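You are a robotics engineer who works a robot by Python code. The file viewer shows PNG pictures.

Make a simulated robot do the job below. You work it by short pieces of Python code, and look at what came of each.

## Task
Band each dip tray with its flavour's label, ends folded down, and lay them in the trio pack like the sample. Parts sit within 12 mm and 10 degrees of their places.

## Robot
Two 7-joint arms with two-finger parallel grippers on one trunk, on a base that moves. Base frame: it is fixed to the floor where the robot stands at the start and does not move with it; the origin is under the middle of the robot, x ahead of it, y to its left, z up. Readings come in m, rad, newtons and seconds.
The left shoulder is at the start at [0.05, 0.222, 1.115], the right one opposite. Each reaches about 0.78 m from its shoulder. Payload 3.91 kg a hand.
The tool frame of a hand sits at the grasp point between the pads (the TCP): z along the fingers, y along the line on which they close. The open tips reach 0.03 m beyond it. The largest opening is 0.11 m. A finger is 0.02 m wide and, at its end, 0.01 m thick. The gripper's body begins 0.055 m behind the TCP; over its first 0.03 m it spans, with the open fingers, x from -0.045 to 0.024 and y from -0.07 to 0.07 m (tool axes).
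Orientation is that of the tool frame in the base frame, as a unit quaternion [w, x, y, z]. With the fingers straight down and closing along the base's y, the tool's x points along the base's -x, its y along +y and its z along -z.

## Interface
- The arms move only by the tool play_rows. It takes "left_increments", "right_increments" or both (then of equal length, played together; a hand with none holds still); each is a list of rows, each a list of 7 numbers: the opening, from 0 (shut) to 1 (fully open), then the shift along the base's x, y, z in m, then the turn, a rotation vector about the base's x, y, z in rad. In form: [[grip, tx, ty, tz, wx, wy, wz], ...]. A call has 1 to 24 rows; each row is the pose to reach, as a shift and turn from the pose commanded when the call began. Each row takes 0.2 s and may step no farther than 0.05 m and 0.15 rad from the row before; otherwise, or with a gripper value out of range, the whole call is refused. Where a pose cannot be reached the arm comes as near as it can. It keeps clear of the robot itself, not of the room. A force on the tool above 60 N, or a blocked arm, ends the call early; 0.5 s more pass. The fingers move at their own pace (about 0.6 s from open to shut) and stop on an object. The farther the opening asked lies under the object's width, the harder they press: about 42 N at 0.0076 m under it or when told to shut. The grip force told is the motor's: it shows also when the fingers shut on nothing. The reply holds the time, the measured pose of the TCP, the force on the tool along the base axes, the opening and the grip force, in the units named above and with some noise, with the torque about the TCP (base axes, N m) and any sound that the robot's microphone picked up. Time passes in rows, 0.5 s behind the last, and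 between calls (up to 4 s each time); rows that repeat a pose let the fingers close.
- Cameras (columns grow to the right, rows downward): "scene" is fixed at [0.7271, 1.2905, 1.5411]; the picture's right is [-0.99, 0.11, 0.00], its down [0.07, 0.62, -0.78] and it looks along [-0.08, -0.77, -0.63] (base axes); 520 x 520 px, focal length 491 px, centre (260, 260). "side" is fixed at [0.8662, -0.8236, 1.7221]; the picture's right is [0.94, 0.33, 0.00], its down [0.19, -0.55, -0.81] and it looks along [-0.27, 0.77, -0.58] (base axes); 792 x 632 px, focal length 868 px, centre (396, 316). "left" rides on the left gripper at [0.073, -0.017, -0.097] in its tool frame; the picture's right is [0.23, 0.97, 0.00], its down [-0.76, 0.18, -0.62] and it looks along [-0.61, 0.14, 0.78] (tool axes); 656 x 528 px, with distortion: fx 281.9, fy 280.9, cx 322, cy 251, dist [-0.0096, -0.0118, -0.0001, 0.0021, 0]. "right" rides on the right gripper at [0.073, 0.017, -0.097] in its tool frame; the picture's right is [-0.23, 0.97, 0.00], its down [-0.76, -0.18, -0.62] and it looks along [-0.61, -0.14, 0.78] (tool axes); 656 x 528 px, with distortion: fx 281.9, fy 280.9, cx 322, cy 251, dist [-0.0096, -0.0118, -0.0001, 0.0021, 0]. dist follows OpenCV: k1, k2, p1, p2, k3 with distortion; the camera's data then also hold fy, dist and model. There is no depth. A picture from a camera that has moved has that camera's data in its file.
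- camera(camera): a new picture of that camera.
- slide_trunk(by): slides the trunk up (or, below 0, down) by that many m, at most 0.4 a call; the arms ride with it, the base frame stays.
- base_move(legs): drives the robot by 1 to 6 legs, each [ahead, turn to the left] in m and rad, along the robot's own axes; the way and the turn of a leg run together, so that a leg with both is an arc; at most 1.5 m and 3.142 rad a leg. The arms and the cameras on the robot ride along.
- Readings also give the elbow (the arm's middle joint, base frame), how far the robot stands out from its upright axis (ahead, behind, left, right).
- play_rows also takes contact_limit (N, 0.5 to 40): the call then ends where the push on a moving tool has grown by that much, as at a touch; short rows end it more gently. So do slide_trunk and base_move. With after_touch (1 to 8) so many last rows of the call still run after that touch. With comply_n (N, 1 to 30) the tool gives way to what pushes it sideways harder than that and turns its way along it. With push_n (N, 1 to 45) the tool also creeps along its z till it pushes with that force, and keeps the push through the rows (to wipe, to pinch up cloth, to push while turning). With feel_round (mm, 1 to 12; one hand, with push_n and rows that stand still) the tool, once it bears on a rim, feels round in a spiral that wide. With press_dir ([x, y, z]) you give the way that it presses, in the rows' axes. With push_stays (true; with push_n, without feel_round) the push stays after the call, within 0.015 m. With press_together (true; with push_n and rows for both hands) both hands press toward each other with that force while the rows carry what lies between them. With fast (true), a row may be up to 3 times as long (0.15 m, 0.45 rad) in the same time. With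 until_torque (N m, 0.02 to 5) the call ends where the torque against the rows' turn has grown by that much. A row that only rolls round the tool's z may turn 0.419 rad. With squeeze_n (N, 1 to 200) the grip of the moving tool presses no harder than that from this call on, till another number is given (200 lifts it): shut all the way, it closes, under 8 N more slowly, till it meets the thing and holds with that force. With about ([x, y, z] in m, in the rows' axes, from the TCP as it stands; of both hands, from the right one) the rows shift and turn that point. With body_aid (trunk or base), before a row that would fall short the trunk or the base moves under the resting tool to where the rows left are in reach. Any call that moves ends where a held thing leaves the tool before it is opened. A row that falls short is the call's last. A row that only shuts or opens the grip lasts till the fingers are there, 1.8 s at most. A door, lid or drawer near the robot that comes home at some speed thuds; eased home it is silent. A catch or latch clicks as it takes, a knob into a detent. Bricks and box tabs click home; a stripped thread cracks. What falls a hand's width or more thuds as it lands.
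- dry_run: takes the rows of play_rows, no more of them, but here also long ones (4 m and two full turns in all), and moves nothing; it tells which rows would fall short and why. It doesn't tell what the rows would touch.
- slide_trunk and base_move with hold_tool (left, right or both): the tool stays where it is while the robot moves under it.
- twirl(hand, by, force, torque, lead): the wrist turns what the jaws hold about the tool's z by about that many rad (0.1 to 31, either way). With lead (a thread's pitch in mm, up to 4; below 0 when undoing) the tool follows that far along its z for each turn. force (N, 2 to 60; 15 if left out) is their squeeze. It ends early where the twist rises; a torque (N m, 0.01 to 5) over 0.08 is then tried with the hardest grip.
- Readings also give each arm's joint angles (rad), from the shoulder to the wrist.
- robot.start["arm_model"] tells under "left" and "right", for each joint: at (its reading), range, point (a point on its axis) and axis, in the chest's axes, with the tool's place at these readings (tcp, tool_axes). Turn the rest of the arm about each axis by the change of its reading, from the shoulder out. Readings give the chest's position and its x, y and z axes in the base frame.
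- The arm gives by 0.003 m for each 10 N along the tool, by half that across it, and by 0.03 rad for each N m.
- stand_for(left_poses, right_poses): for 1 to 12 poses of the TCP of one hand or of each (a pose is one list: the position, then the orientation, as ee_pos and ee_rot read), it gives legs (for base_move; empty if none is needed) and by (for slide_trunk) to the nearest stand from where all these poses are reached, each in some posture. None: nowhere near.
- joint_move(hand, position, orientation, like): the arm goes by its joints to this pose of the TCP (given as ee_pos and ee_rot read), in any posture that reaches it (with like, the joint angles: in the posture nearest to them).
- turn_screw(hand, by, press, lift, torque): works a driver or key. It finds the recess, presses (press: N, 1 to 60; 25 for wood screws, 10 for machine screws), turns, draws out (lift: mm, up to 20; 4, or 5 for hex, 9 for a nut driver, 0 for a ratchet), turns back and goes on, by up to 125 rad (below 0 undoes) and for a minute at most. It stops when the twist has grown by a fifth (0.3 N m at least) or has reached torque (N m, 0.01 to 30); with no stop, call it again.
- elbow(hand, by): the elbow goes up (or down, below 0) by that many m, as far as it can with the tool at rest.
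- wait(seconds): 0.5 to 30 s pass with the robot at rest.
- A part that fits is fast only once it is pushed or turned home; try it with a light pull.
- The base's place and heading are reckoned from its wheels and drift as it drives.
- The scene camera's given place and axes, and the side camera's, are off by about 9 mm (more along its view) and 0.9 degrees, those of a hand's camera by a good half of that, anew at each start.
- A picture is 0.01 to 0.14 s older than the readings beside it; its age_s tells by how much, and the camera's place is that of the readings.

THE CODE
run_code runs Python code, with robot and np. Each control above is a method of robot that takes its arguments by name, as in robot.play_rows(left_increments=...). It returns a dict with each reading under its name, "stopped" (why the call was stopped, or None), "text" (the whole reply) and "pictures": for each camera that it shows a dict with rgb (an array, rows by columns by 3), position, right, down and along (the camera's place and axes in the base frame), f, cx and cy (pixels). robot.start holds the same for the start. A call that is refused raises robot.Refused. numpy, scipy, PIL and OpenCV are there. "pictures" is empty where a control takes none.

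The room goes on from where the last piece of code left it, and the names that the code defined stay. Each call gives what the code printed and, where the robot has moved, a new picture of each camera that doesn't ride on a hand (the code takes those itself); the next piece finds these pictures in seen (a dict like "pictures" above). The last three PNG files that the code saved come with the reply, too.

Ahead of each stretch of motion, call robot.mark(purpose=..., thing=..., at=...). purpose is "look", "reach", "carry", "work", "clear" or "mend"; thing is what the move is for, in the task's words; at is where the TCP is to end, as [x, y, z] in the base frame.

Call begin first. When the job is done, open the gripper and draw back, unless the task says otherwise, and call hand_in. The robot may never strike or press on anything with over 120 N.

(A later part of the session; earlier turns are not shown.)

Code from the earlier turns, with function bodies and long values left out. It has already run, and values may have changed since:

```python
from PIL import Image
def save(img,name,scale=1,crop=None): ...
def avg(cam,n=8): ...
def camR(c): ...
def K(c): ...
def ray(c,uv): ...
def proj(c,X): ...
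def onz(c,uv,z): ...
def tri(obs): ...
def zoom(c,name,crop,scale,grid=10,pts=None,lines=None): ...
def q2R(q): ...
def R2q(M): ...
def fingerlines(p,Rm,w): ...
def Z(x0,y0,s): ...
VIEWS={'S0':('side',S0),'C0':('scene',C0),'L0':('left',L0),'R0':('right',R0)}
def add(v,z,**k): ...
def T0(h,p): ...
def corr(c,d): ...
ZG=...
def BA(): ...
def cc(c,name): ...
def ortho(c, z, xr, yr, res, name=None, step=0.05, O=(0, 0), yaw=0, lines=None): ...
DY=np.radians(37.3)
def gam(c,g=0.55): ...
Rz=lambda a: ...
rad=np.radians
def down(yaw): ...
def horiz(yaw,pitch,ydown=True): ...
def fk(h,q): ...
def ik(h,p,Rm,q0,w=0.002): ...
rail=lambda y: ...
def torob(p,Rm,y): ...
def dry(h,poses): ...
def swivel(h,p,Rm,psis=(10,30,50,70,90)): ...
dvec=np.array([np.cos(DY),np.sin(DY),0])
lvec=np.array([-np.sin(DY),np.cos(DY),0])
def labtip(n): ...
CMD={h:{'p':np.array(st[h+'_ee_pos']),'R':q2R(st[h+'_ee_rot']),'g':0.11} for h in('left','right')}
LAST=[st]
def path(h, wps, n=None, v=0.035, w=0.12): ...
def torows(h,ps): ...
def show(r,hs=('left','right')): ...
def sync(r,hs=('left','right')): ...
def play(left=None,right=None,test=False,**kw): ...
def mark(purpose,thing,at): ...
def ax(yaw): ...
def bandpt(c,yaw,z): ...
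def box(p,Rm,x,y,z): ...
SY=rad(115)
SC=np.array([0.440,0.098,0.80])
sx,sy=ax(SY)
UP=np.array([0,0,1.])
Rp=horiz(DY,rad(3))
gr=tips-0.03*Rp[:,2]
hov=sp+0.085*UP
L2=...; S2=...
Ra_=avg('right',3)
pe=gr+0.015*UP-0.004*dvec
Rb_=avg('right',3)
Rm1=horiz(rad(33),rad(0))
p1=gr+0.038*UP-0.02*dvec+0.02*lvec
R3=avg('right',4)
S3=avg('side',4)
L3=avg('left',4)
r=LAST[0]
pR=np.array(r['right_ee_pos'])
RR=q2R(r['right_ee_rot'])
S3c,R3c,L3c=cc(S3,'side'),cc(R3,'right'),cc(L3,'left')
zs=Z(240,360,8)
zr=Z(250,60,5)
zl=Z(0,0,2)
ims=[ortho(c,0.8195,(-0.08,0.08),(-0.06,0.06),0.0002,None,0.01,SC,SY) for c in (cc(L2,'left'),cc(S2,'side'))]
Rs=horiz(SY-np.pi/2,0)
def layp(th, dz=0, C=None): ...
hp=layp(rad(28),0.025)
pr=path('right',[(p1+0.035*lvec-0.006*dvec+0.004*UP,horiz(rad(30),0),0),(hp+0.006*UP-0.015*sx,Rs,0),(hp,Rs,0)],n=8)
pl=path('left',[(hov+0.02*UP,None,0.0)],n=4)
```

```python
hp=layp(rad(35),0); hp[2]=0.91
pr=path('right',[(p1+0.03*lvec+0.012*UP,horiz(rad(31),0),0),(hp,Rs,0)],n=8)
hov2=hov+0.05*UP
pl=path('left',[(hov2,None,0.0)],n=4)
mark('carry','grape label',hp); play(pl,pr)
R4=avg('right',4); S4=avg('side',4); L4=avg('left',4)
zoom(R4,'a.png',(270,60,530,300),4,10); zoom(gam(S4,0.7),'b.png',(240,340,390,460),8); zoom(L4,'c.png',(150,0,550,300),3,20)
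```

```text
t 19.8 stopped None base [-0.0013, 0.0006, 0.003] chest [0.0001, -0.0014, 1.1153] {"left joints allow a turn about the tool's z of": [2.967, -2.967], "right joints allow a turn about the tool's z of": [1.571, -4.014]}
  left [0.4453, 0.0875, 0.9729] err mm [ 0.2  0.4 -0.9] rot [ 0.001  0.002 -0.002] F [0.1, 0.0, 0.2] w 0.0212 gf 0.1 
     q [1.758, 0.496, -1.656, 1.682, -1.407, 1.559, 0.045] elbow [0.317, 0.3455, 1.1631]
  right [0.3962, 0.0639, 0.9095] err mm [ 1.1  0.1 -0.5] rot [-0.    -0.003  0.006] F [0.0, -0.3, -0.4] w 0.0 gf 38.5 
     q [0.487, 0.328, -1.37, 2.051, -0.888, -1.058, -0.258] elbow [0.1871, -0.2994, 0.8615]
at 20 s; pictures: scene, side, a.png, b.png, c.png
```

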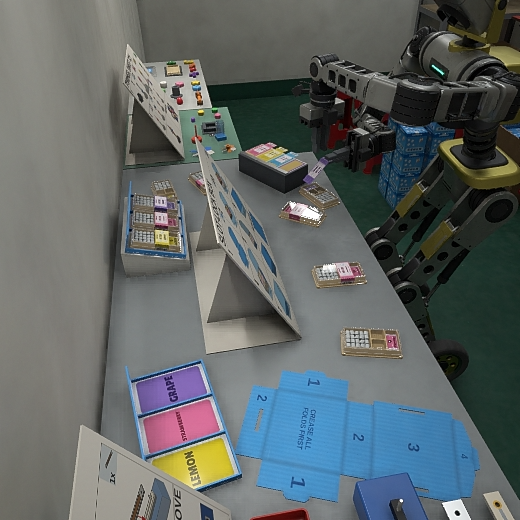

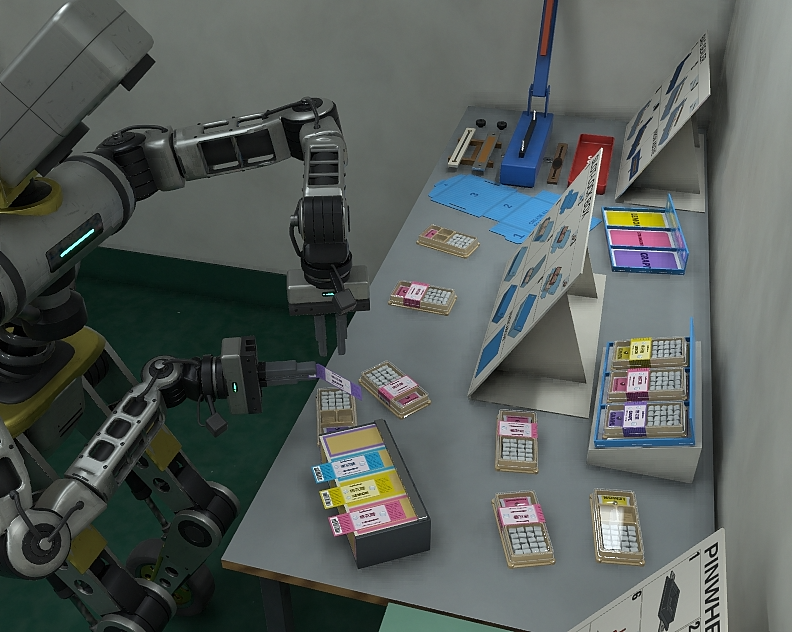

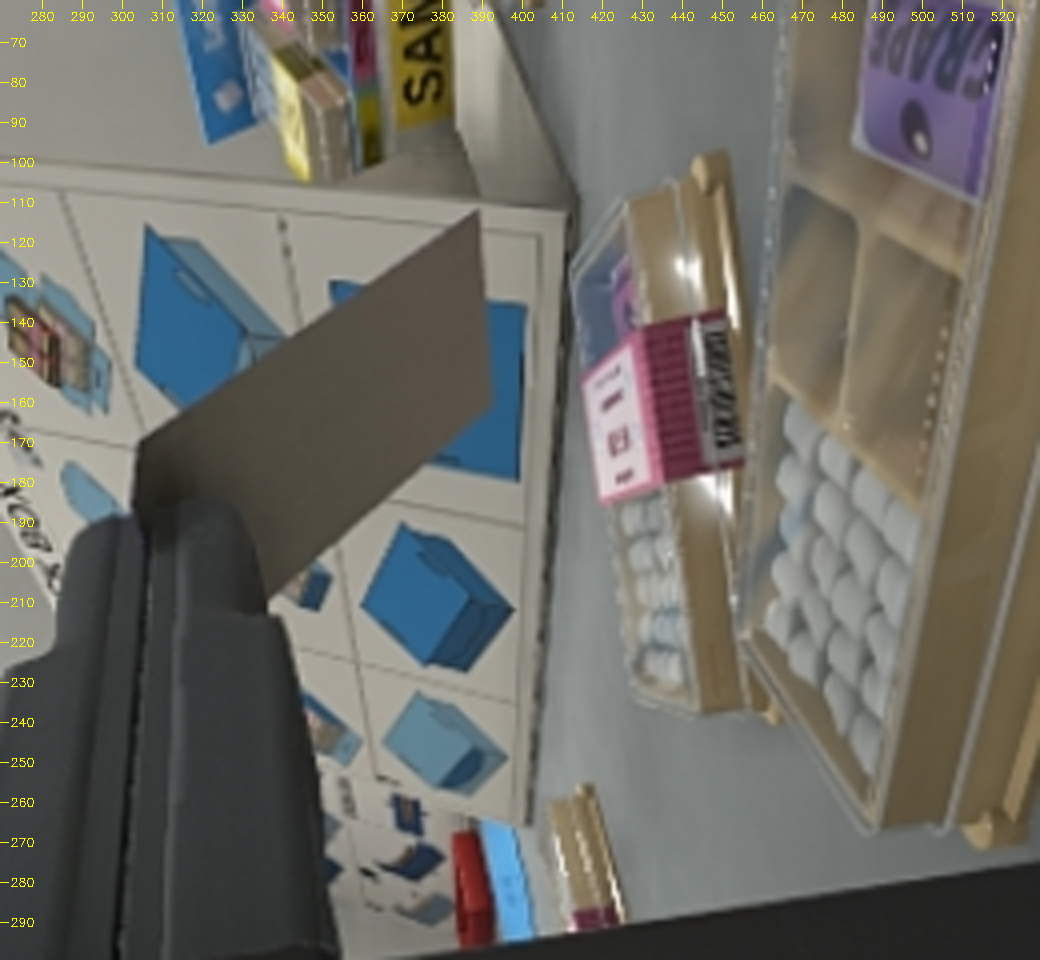

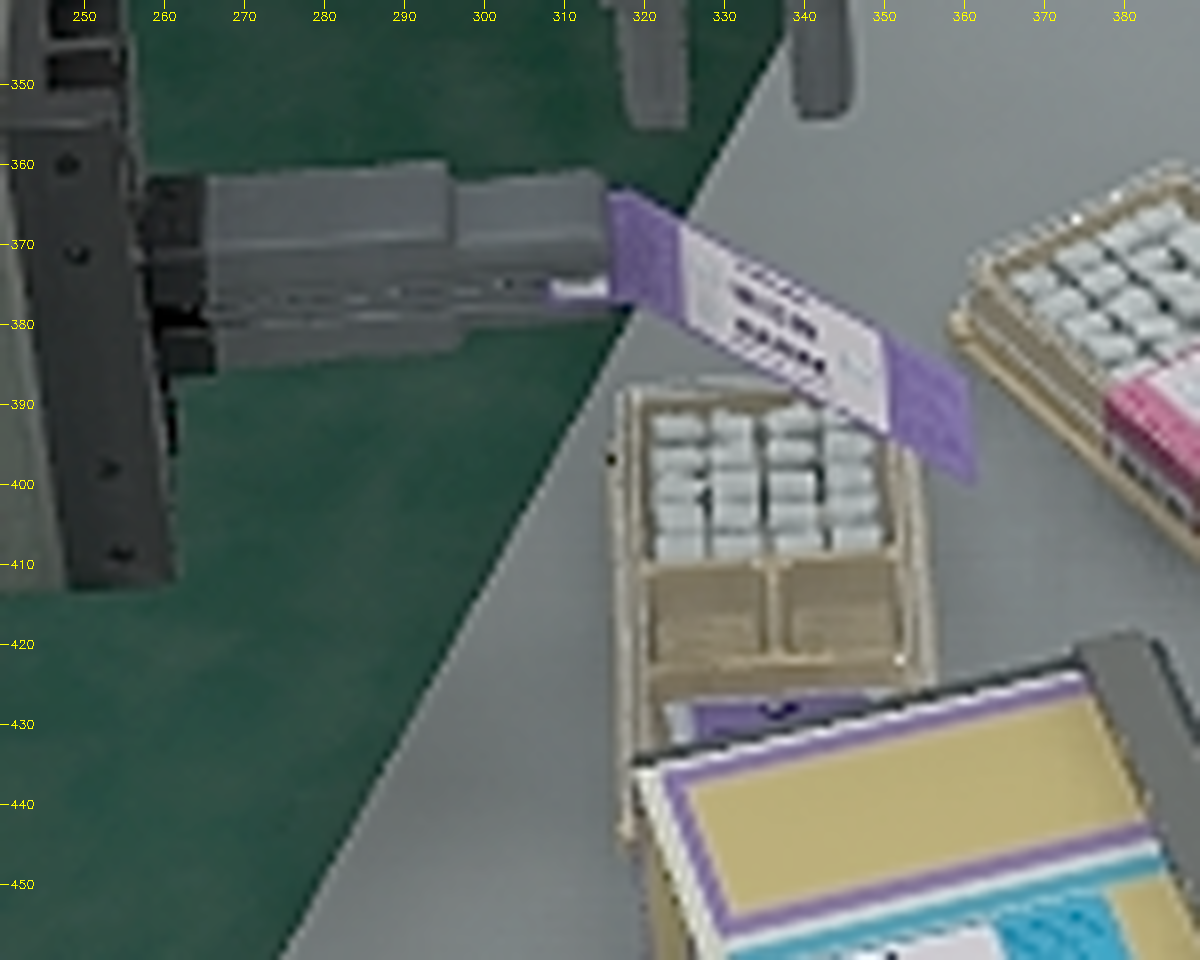

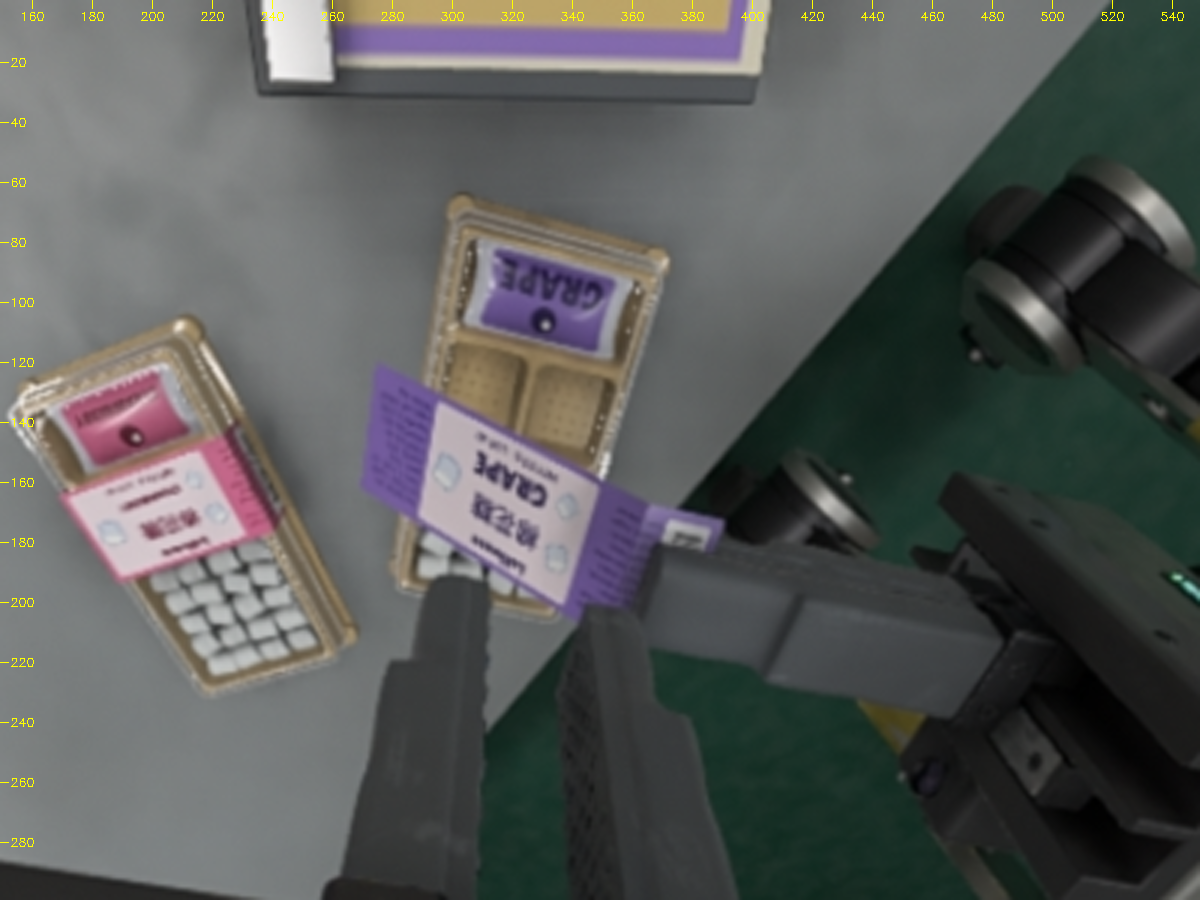

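```python
VIEWS['L2']=('left',L2); VIEWS['L4']=('left',L4); VIEWS['R4']=('right',R4)
add('L2',Z(0,0,2),b1b=(382,251),b1c=(262,298),cfm=(99,280),t1=(600,159),t2=(753,196),x1=(657,276),x2=(644,347))
add('L4',Z(150,0,3),b1b=(187,328),b1c=(30,391),b1a=(347,633),t1=(461,207),t2=(657,260),x1=(531,357),lrm=(379,364),lrp=(361,486),lhm=(649,504),ltm=(725,519))
add('S0',Z(240,340,8),x1=(773,659),x2=(771,563),lrm=(975,485),lrp=(969,374),lhm=(628,302),ltm=(550,305))
add('R4',Z(270,60,4),b1b=(712,170),x1=(868,218),x2=(838,422),lrm=(479,209),lrp=(493,407),lhm=(138,441),cfm=(572,212),mhp=(210,144))
ZG['feet'][0].extend(['t1','t2'])
DC,ZT,PT=BA(); print(DC,ZT)
r=LAST[0]; pR=np.array(r['right_ee_pos']); RR=q2R(r['right_ee_rot'])
for n in ('ltm','lhm','lrm','lrp','x1','x2','t1','t2'): print(n,PT[n],'tool',RR.T@(PT[n]-pR),'tray',Rz(-SY)@(PT[n]-SC))
zoom(L4,'a.png',(260,100,410,220),9,10)
```

```text
S0 rms 0.34 [('cfm', array([-0.5,  1.7])), ('x2', array([-1.1, -0.3]))]
   known [-0.6 -0.3]
   known [-0.8 -0.3]
   known [0.3 0.8]
   known [-0.1  0.6]
C0 rms 0.21 []
L0 rms 0.46 [('cfm', array([ 0.7, -2.3]))]
   known [-4.6  1.8]
   known [-4.3  1. ]
   known [-0.5  2.2]
   known [0.4 1.9]
R0 rms 0.41 []
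   known [-1.4 -1.6]
   known [-1.4  0.4]
   known [ 0.5 -1.4]
   known [ 2.8 -0.2]
L1 rms 0.19 []
R1 rms 0.16 []
L2 rms 0.84 [('b1b', array([-0.7, -1.4])), ('cfm', array([-0.2, -1.6])), ('x2', array([-0.3, -1.5]))]
L4 rms 0.87 [('t1', array([1.6, 2.1])), ('x1', array([2., 1.]))]
R4 rms 0.43 [('mhp', array([-1.3,  0.7]))]
{'side': array([-0.0011,  0.0018,  0.0053,  0.004 , -0.0019,  0.0091]), 'scene': array([-0.0113,  0.0022,  0.0003,  0.0094, -0.0012,  0.0166]), 'left': array([-0.0008, -0.0036, -0.0051, -0.0228, -0.0003,  0.001 ]), 'right': array([ 0.0039,  0.0032,  0.0081, -0.0013,  0.0067,  0.001 ])} 0.8006369990629443
ltm [0.4182 0.0566 0.9116] tool [ 0.016  -0.0021  0.0167] tray [-0.0283  0.0373  0.1116]
lhm [0.4316 0.064  0.9101] tool [ 0.015  -0.0005  0.032 ] tray [-0.0272  0.022   0.1101]
lrm [0.4867 0.0901 0.8595] tool [0.0151 0.0503 0.0928] tray [-0.0269 -0.039   0.0595]
lrp [0.474  0.1191 0.8594] tool [-0.0166  0.0503  0.0938] tray [ 0.0048 -0.0397  0.0594]
x1 [0.4507 0.074  0.8203] tool [0.0141 0.0893 0.0533] tray [-0.0263  0.0005  0.0203]
x2 [0.4387 0.0966 0.8217] tool [-0.0115  0.0879  0.0521] tray [-0.0007  0.0018  0.0217]
t1 [0.4866 0.0598 0.8037] tool [0.0422 0.1061 0.0797] tray [-0.0543 -0.0261  0.0037]
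t2 [0.4376 0.0362 0.8037] tool [0.0426 0.1059 0.0253] tray [-0.055   0.0283  0.0037]
at 20 s; pictures: a.png
```

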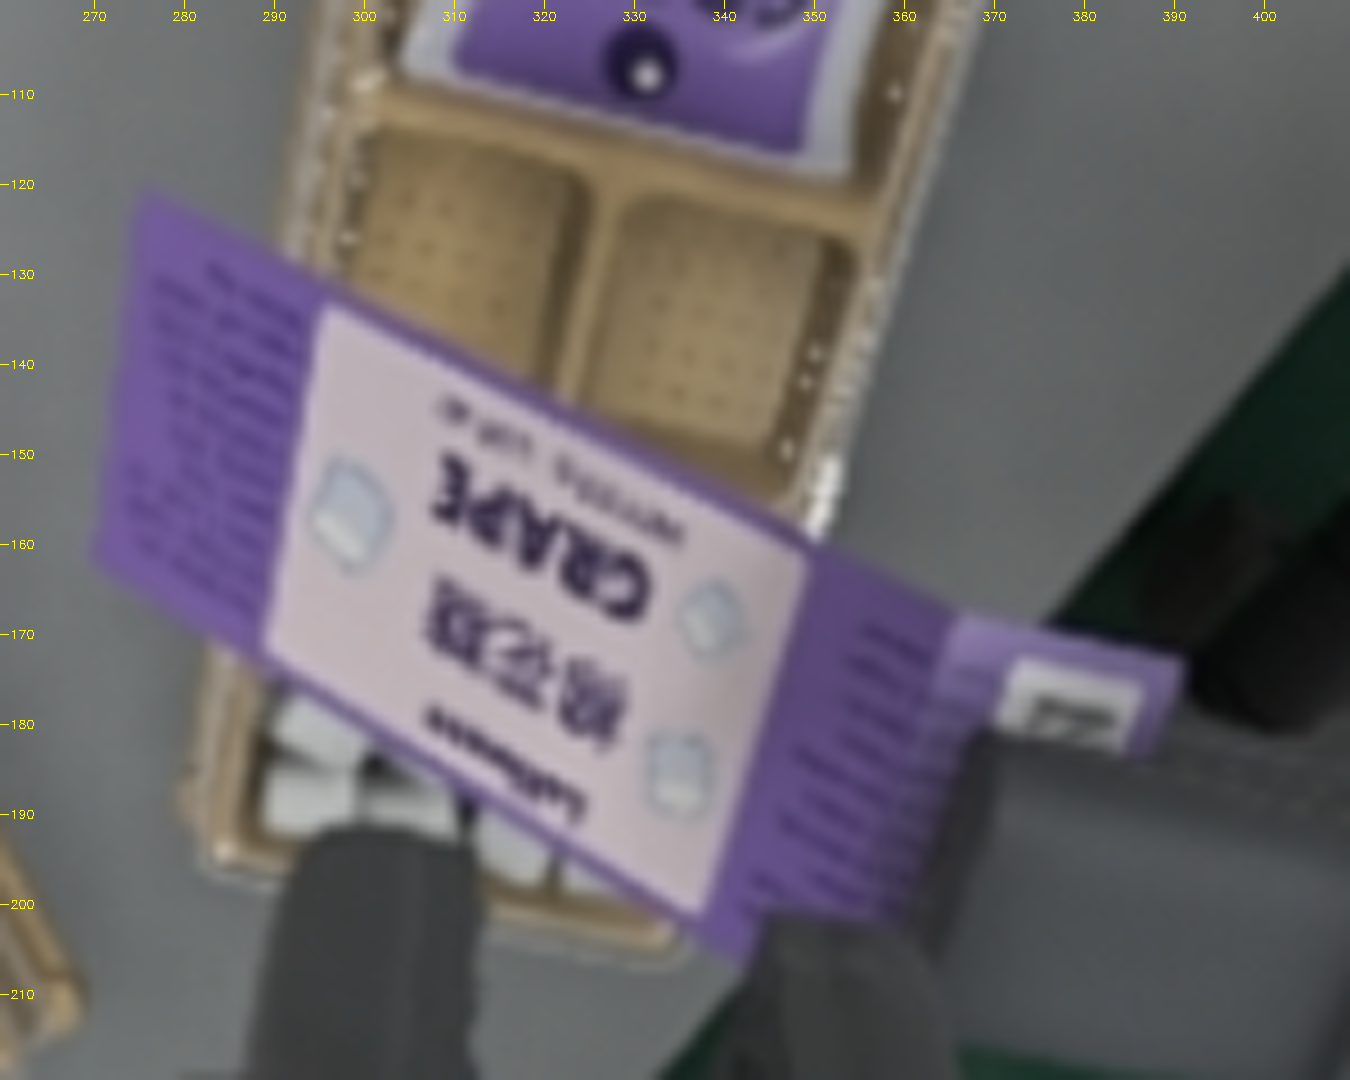

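```python
TOP=0.8207
def layp(th,B,yaw,dz=0):
    sx,sy=ax(yaw); far=np.r_[B[:2],TOP]-0.028*sy
    return far+sy*(0.060*np.cos(th)+0.032)+UP*(0.060*np.sin(th)+dz)
B=bandpt(SC,SY,TOP)+0.0015*sy-0.0005*sx
pr=path('right',[(layp(rad(40),B,SY,0.005),Rs,0)],n=4)+[(layp(rad(t),B,SY),Rs,0) for t in (39,33,26,19,12,6,2)]
pv=np.r_[B[:2],TOP+0.03+0.035]
pl=path('left',[(pv,None,0.0)],n=len(pr))
mark('carry','grape label',pr[-1][0]); play(pl,pr)
R5=avg('right',4); S5=avg('side',4); L5=avg('left',4)
zoom(R5,'a.png',(230,60,430,280),5,10); zoom(gam(S5,0.7),'b.png',(250,360,400,480),8)
ims=[ortho(c,TOP,(-0.07,0.07),(-0.06,0.06),0.0002,None,0.01,SC,SY) for c in (cc(L5,'left'),cc(S5,'side'))]
Image.fromarray(np.hstack(ims)).save('c.png')
```

```text
t 23.0 stopped None base [-0.0013, 0.0006, 0.003] chest [0.0004, -0.0012, 1.115] {"left joints allow a turn about the tool's z of": [2.967, -2.967], "right joints allow a turn about the tool's z of": [2.793, -3.84]}
  left [0.4441, 0.0857, 0.8848] err mm [ 0.2 -0.3 -0.9] rot [ 0.003  0.001 -0.002] F [0.4, -0.5, -0.2] w 0.001 gf 0.1 
     q [1.621, 0.482, -1.768, 1.688, -1.546, 1.395, 0.065] elbow [0.3226, 0.3413, 1.126]
  right [0.3871, 0.058, 0.8229] err mm [ 1.1 -1.   0.1] rot [ 0.002 -0.002 -0.003] F [0.6, -0.2, -0.2] w 0.0 gf 38.5 
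     q [0.387, 0.342, -1.436, 1.817, -1.169, -0.981, 0.045] elbow [0.1612, -0.3026, 0.8506]
at 23 s; pictures: scene, side, a.png, b.png, c.png
```

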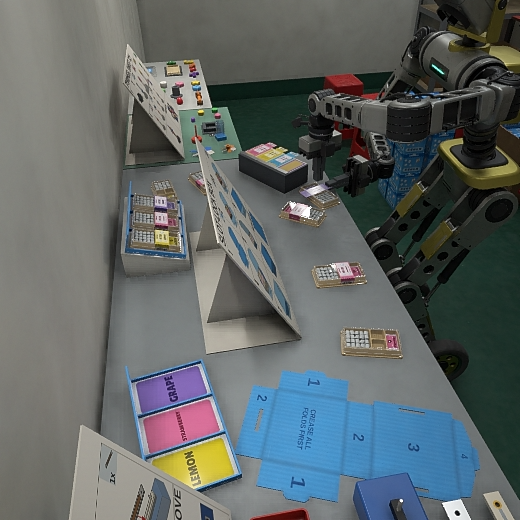

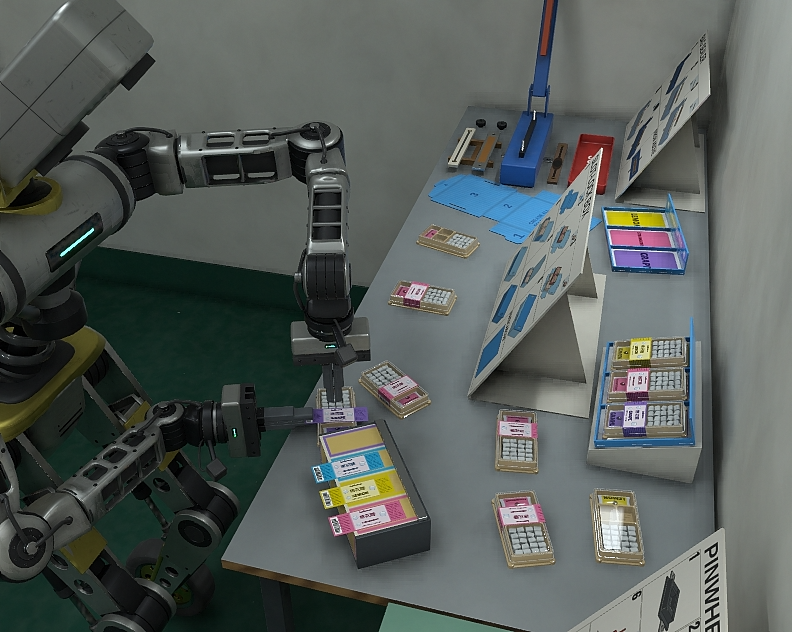

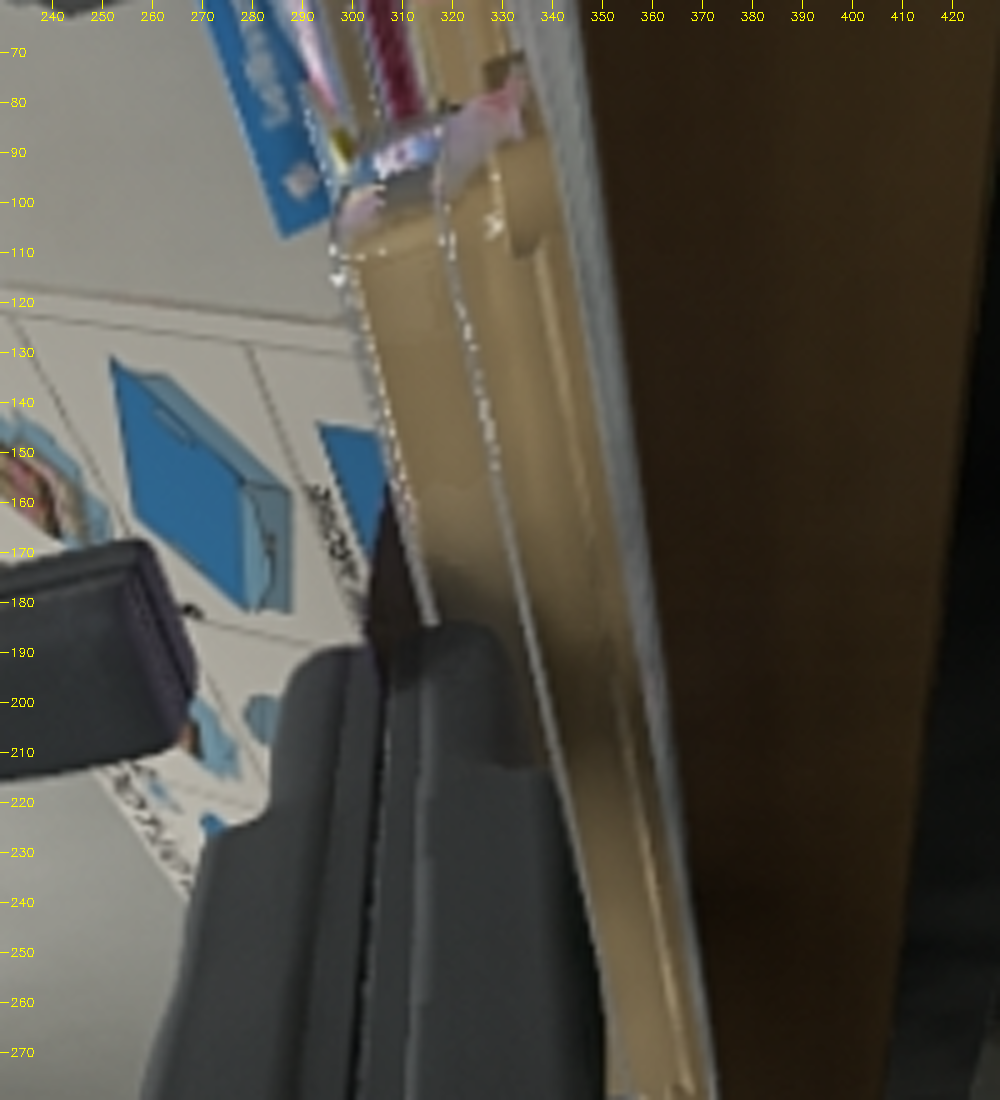

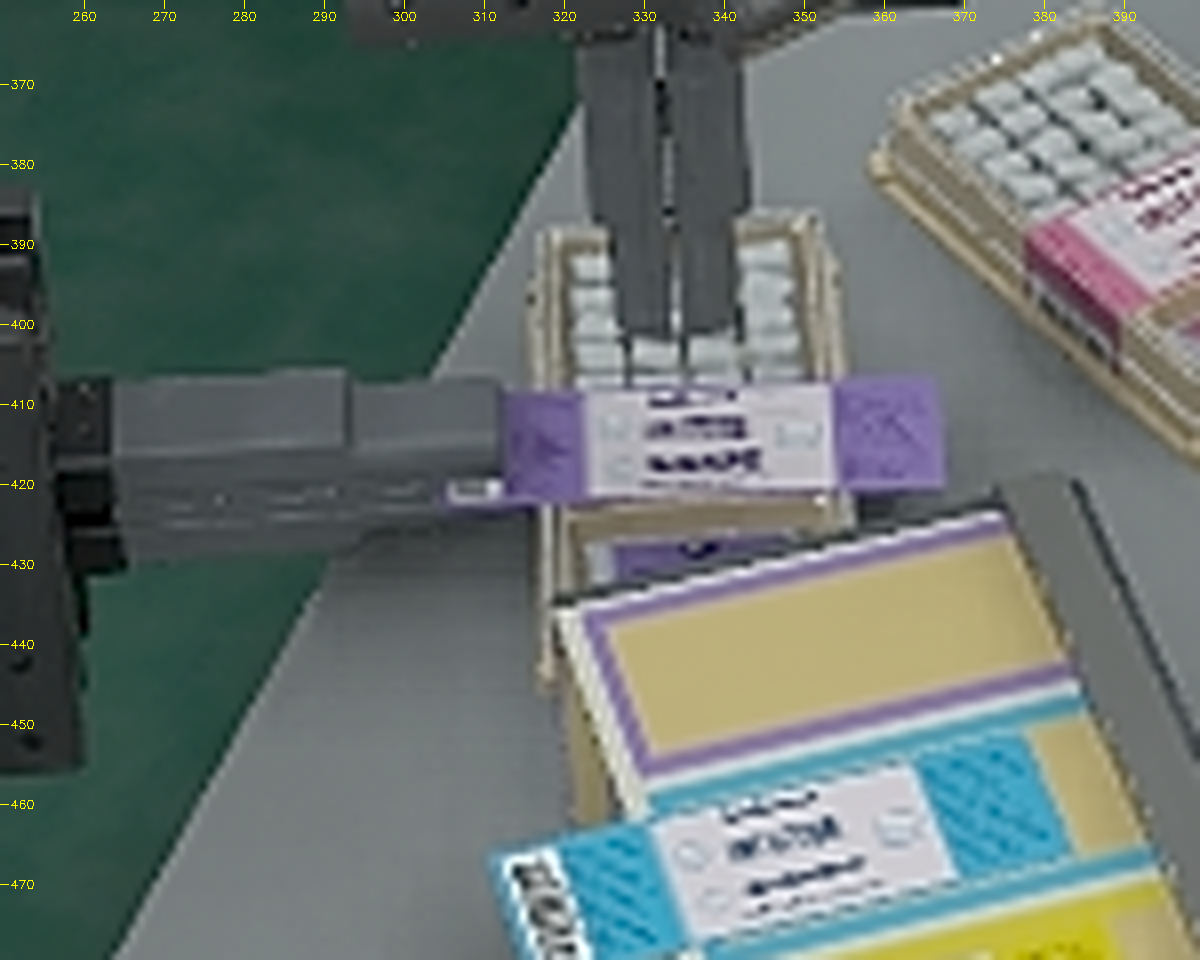

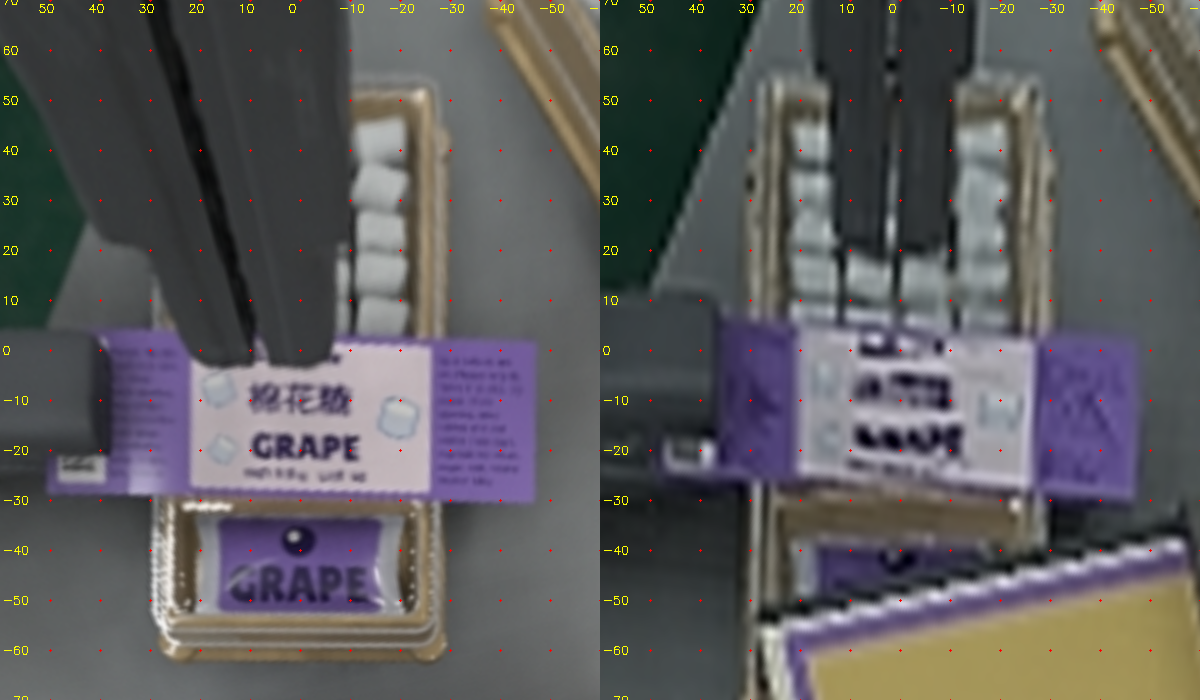

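```python
pR0=CMD['right']['p']-0.0028*UP
pp=np.r_[B[:2],TOP+0.03-0.004]
mark('work','grape label',pp)
play(path('left',[(pp+0.010*UP,None,0)],n=2),path('right',[(pR0,Rs,0)],n=2))
r=play(path('left',[(pp,None,0)],n=5),contact_limit=6)
R5=avg('right',4); S5=avg('side',4); L5=avg('left',4)
zoom(R5,'a.png',(230,60,430,280),4,10)
ims=[ortho(c,TOP,(-0.07,0.07),(-0.06,0.06),0.0002,None,0.01,SC,SY) for c in (cc(L5,'left'),cc(S5,'side'))]
Image.fromarray(np.hstack(ims)).save('c.png')
```

```text
t 23.7 stopped None base [-0.0013, 0.0006, 0.003] chest [0.0005, -0.0012, 1.115] {"left joints allow a turn about the tool's z of": [2.967, -2.967], "right joints allow a turn about the tool's z of": [2.967, -3.84]}
  left [0.4443, 0.0855, 0.8567] err mm [ 0.4 -0.5  0. ] rot [ 0.001  0.002 -0.002] F [-0.7, 0.7, -0.7] w 0.001 gf 0.1 
     q [1.569, 0.473, -1.794, 1.669, -1.595, 1.347, 0.065] elbow [0.3248, 0.3409, 1.1074]
  right [0.3861, 0.0605, 0.8199] err mm [ 0.1  1.5 -0.1] rot [-0.    -0.003 -0.004] F [0.0, 0.1, 0.2] w 0.0 gf 38.0 
     q [0.386, 0.342, -1.438, 1.81, -1.175, -0.981, 0.051] elbow [0.1621, -0.3021, 0.8526]
t 25.3 stopped stopped in row 5 (left hand): the force on the tool changed by as much as was asked; the commanded pose now lies on the row's line, as far along as the tool got base [-0.0013, 0.0006, 0.003] chest [0.0004, -0.0012, 1.1149] {"left joints allow a turn about the tool's z of": [2.967, -2.967], 'stopped in row 5 (left hand)': "the force on the tool changed by as much as was asked; the commanded pose now lies on the row's line, as far along as the tool got"}
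  left [0.4445, 0.0858, 0.8506] err mm [ 0.6 -0.2  3.9] rot [ 0.003  0.001 -0.002] F [0.1, 0.3, 2.1] w 0.0009 gf 0.0 
     q [1.559, 0.471, -1.799, 1.665, -1.606, 1.339, 0.065] elbow [0.3226, 0.3418, 1.107]
at 25 s; pictures: scene, side, a.png, c.png
```

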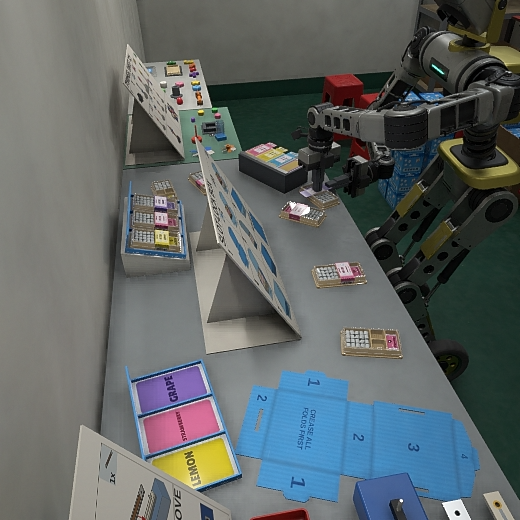

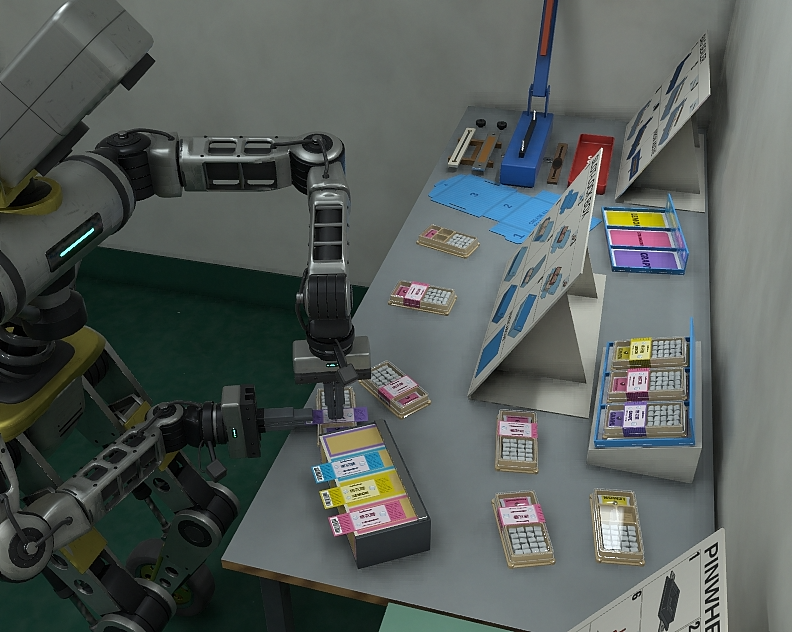

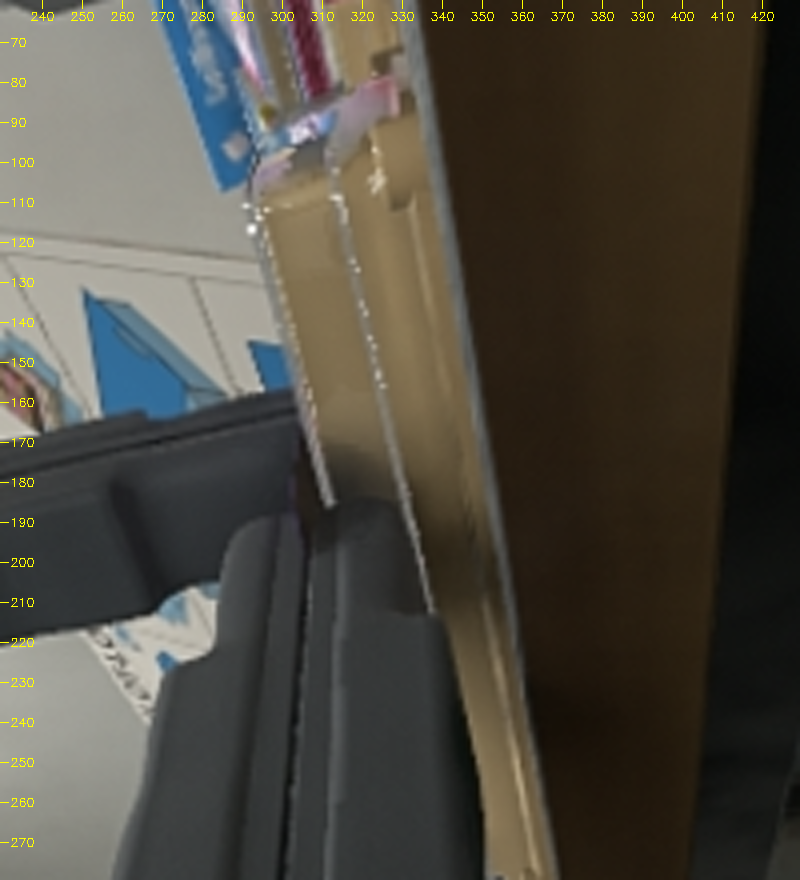

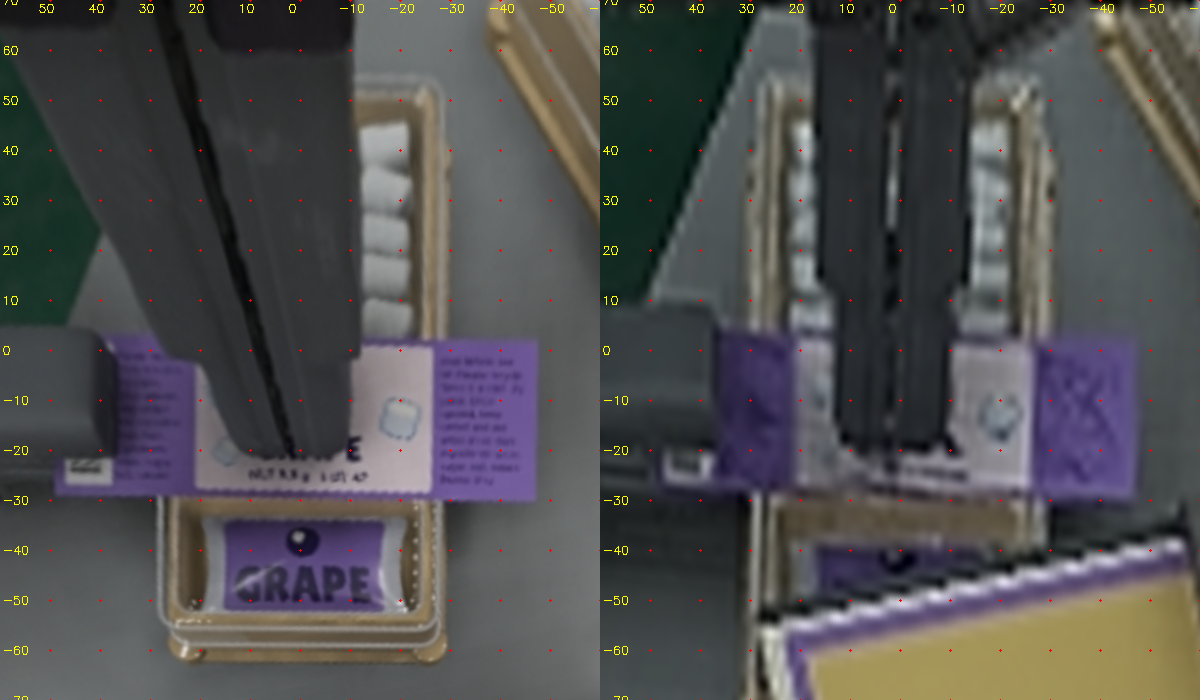

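```python
pl0=CMD['left']['p'].copy(); RL=CMD['left']['R']
mark('work','grape label',pl0-0.002*UP)
play([(pl0-0.0012*UP,RL,0),(pl0-0.0022*UP,RL,0)])
park=np.array([0.355,-0.07,0.89]); Rpark=horiz(DY,rad(3))
pr=[(pR0,Rs,0.008)]; CMD['right']['g']=0.008
pr+=path('right',[(pR0+0.028*sy,Rs,0.008),(pR0+0.045*sy+0.03*UP-0.03*sx,horiz(rad(28),0),0.012),(park,Rpark,0.016)],n=9)
if play(right=pr,test=True):
    mark('clear','grape label',park); r=play(right=pr); print(r['left_force'])
R5=avg('right',4); S5=avg('side',4); L5=avg('left',4)
zoom(R5,'a.png',(280,130,480,330),4,10)
ims=[ortho(c,TOP,(-0.07,0.07),(-0.06,0.06),0.0002,None,0.01,SC,SY) for c in (cc(L5,'left'),cc(S5,'side'))]
Image.fromarray(np.hstack(ims)).save('c.png')
```

```text
t 25.7 stopped None base [-0.0013, 0.0006, 0.003] chest [0.0002, -0.0012, 1.115] {"left joints allow a turn about the tool's z of": [2.967, -2.967]}
  left [0.4444, 0.0858, 0.8504] err mm [-0.1  0.   2. ] rot [-0.002  0.001  0.   ] F [0.1, 0.6, 5.6] w 0.001 gf 0.1 
     q [1.557, 0.471, -1.799, 1.665, -1.606, 1.337, 0.065] elbow [0.3267, 0.3377, 1.1089]
dry: 10 every row is in reach
t 28.3 stopped None base [-0.0013, 0.0006, 0.003] chest [0.0001, -0.0013, 1.1147] {"right joints allow a turn about the tool's z of": [5.585, -3.491]}
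  right [0.3527, -0.0698, 0.8904] err mm [-2.3  0.2  0.4] rot [ 0.001 -0.001 -0.004] F [-1.0, 0.3, 0.7] w 0.0161 gf 0.1 
     q [0.452, 0.984, -1.389, 2.334, -1.04, -0.716, 0.143] elbow [0.1329, -0.4584, 0.9556]
[-0.1, 0.6, 4.5]
at 28 s; pictures: scene, side, a.png, c.png
```

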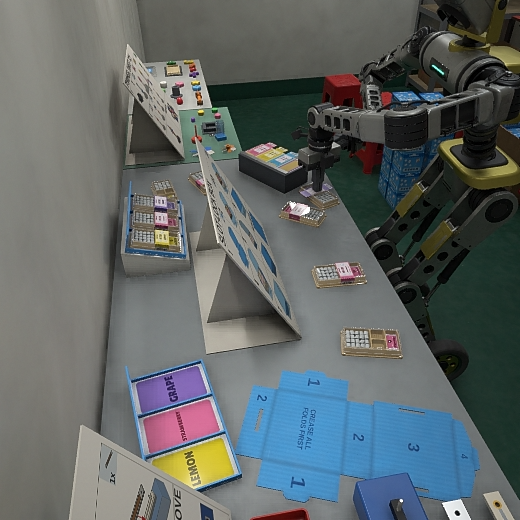

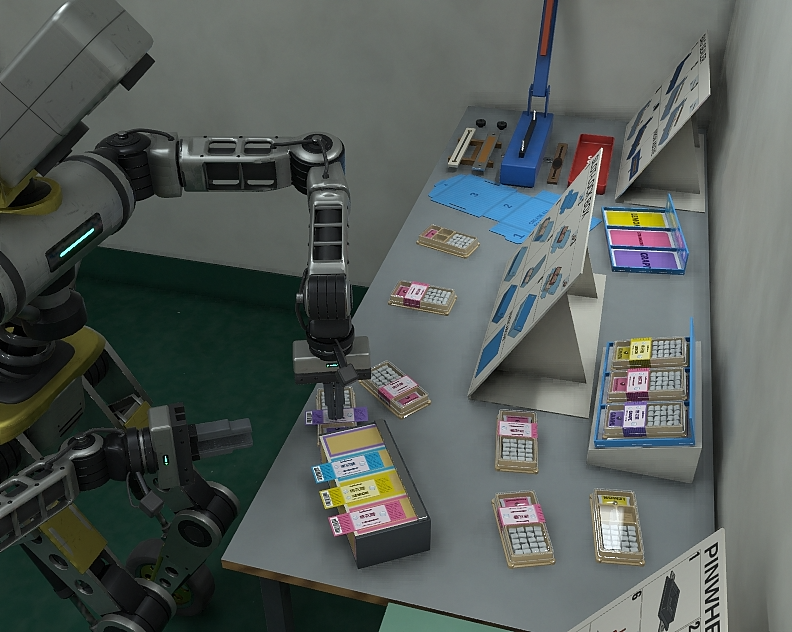

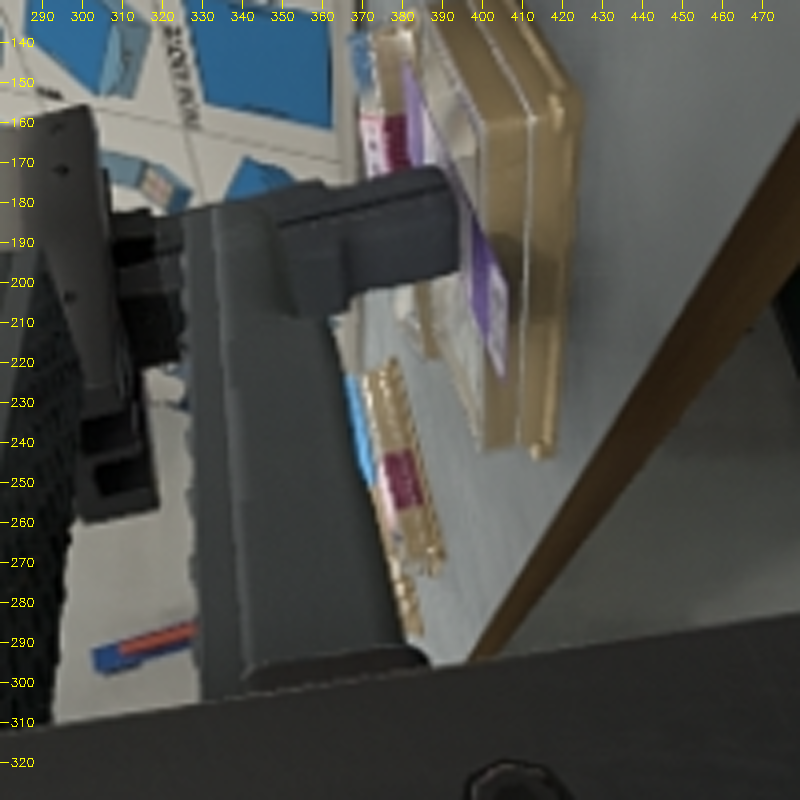

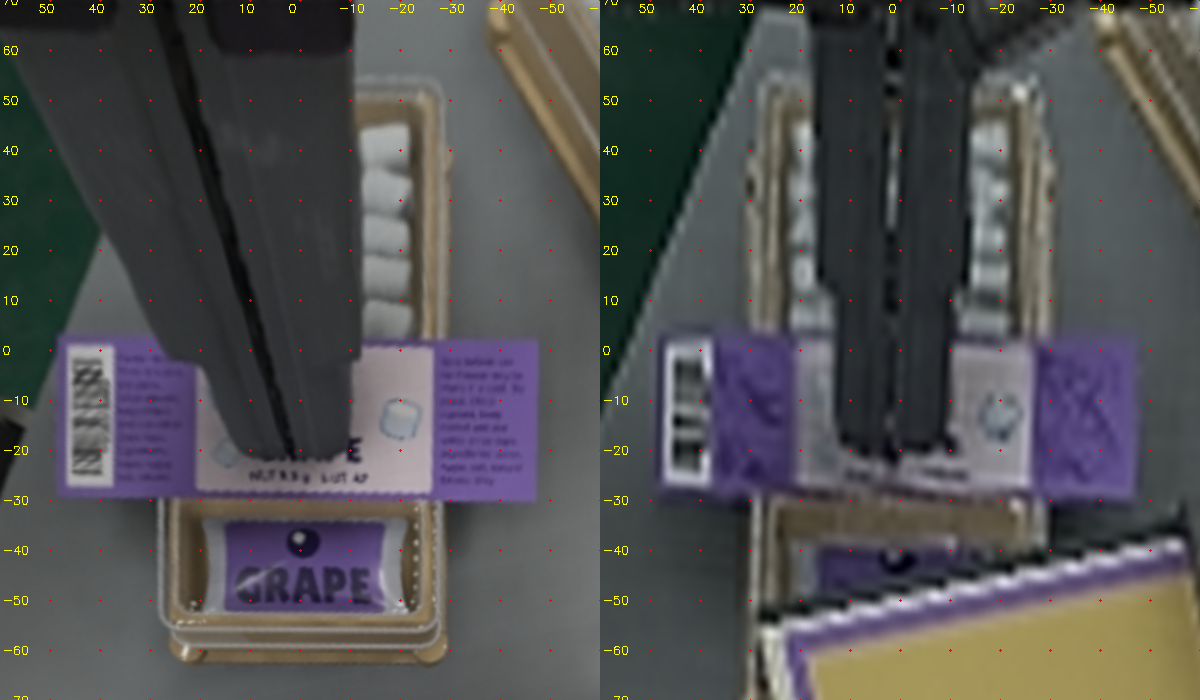

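```python
RL=down(SY); Bc=bandpt(SC,SY,0)+0.0008*sy-0.001*sx
def at(z): return np.r_[Bc[:2],z+0.03]
mark('work','grape label',at(0.806))
play([(at(TOP+0.005),RL,0.004),(at(TOP+0.009),RL,0.035),(at(TOP+0.009),RL,0.068),(at(TOP+0.005),RL,0.068)])
La=avg('left',3)
r=play(path('left',[(at(0.806),RL,0.068)],n=5),contact_limit=8)
R5=avg('right',4); S5=avg('side',4); L5=avg('left',4)
zoom(L5,'a.png',(230,90,430,310),5,10); zoom(gam(S5,0.7),'b.png',(290,370,390,450),10)
ims=[ortho(c,TOP,(-0.07,0.07),(-0.06,0.06),0.0002,None,0.01,SC,SY) for c in (cc(La,'left'),cc(L5,'left'))]
Image.fromarray(np.hstack(ims)).save('c.png')
```

```text
t 29.7 stopped None base [-0.0013, 0.0006, 0.003] chest [0.0004, -0.0012, 1.1147] {"left joints allow a turn about the tool's z of": [2.967, -2.967]}
  left [0.4445, 0.0853, 0.8547] err mm [-0.3 -0.6 -1. ] rot [0. 0. 0.] F [0.3, 0.0, 0.2] w 0.0683 gf 0.1 
     q [1.564, 0.471, -1.792, 1.667, -1.599, 1.347, 0.065] elbow [0.3233, 0.3416, 1.1081]
t 31.1 stopped None base [-0.0013, 0.0006, 0.003] chest [0.0004, -0.0012, 1.1147] {"left joints allow a turn about the tool's z of": [2.967, -2.967]}
  left [0.4442, 0.0851, 0.8354] err mm [-0.6 -0.8 -0.6] rot [0. 0. 0.] F [-0.6, -0.5, 0.1] w 0.0683 gf 0.0 
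     q [1.529, 0.464, -1.812, 1.649, -1.63, 1.316, 0.065] elbow [0.3248, 0.3368, 1.0969]
at 31 s; pictures: scene, side, a.png, b.png, c.png
```

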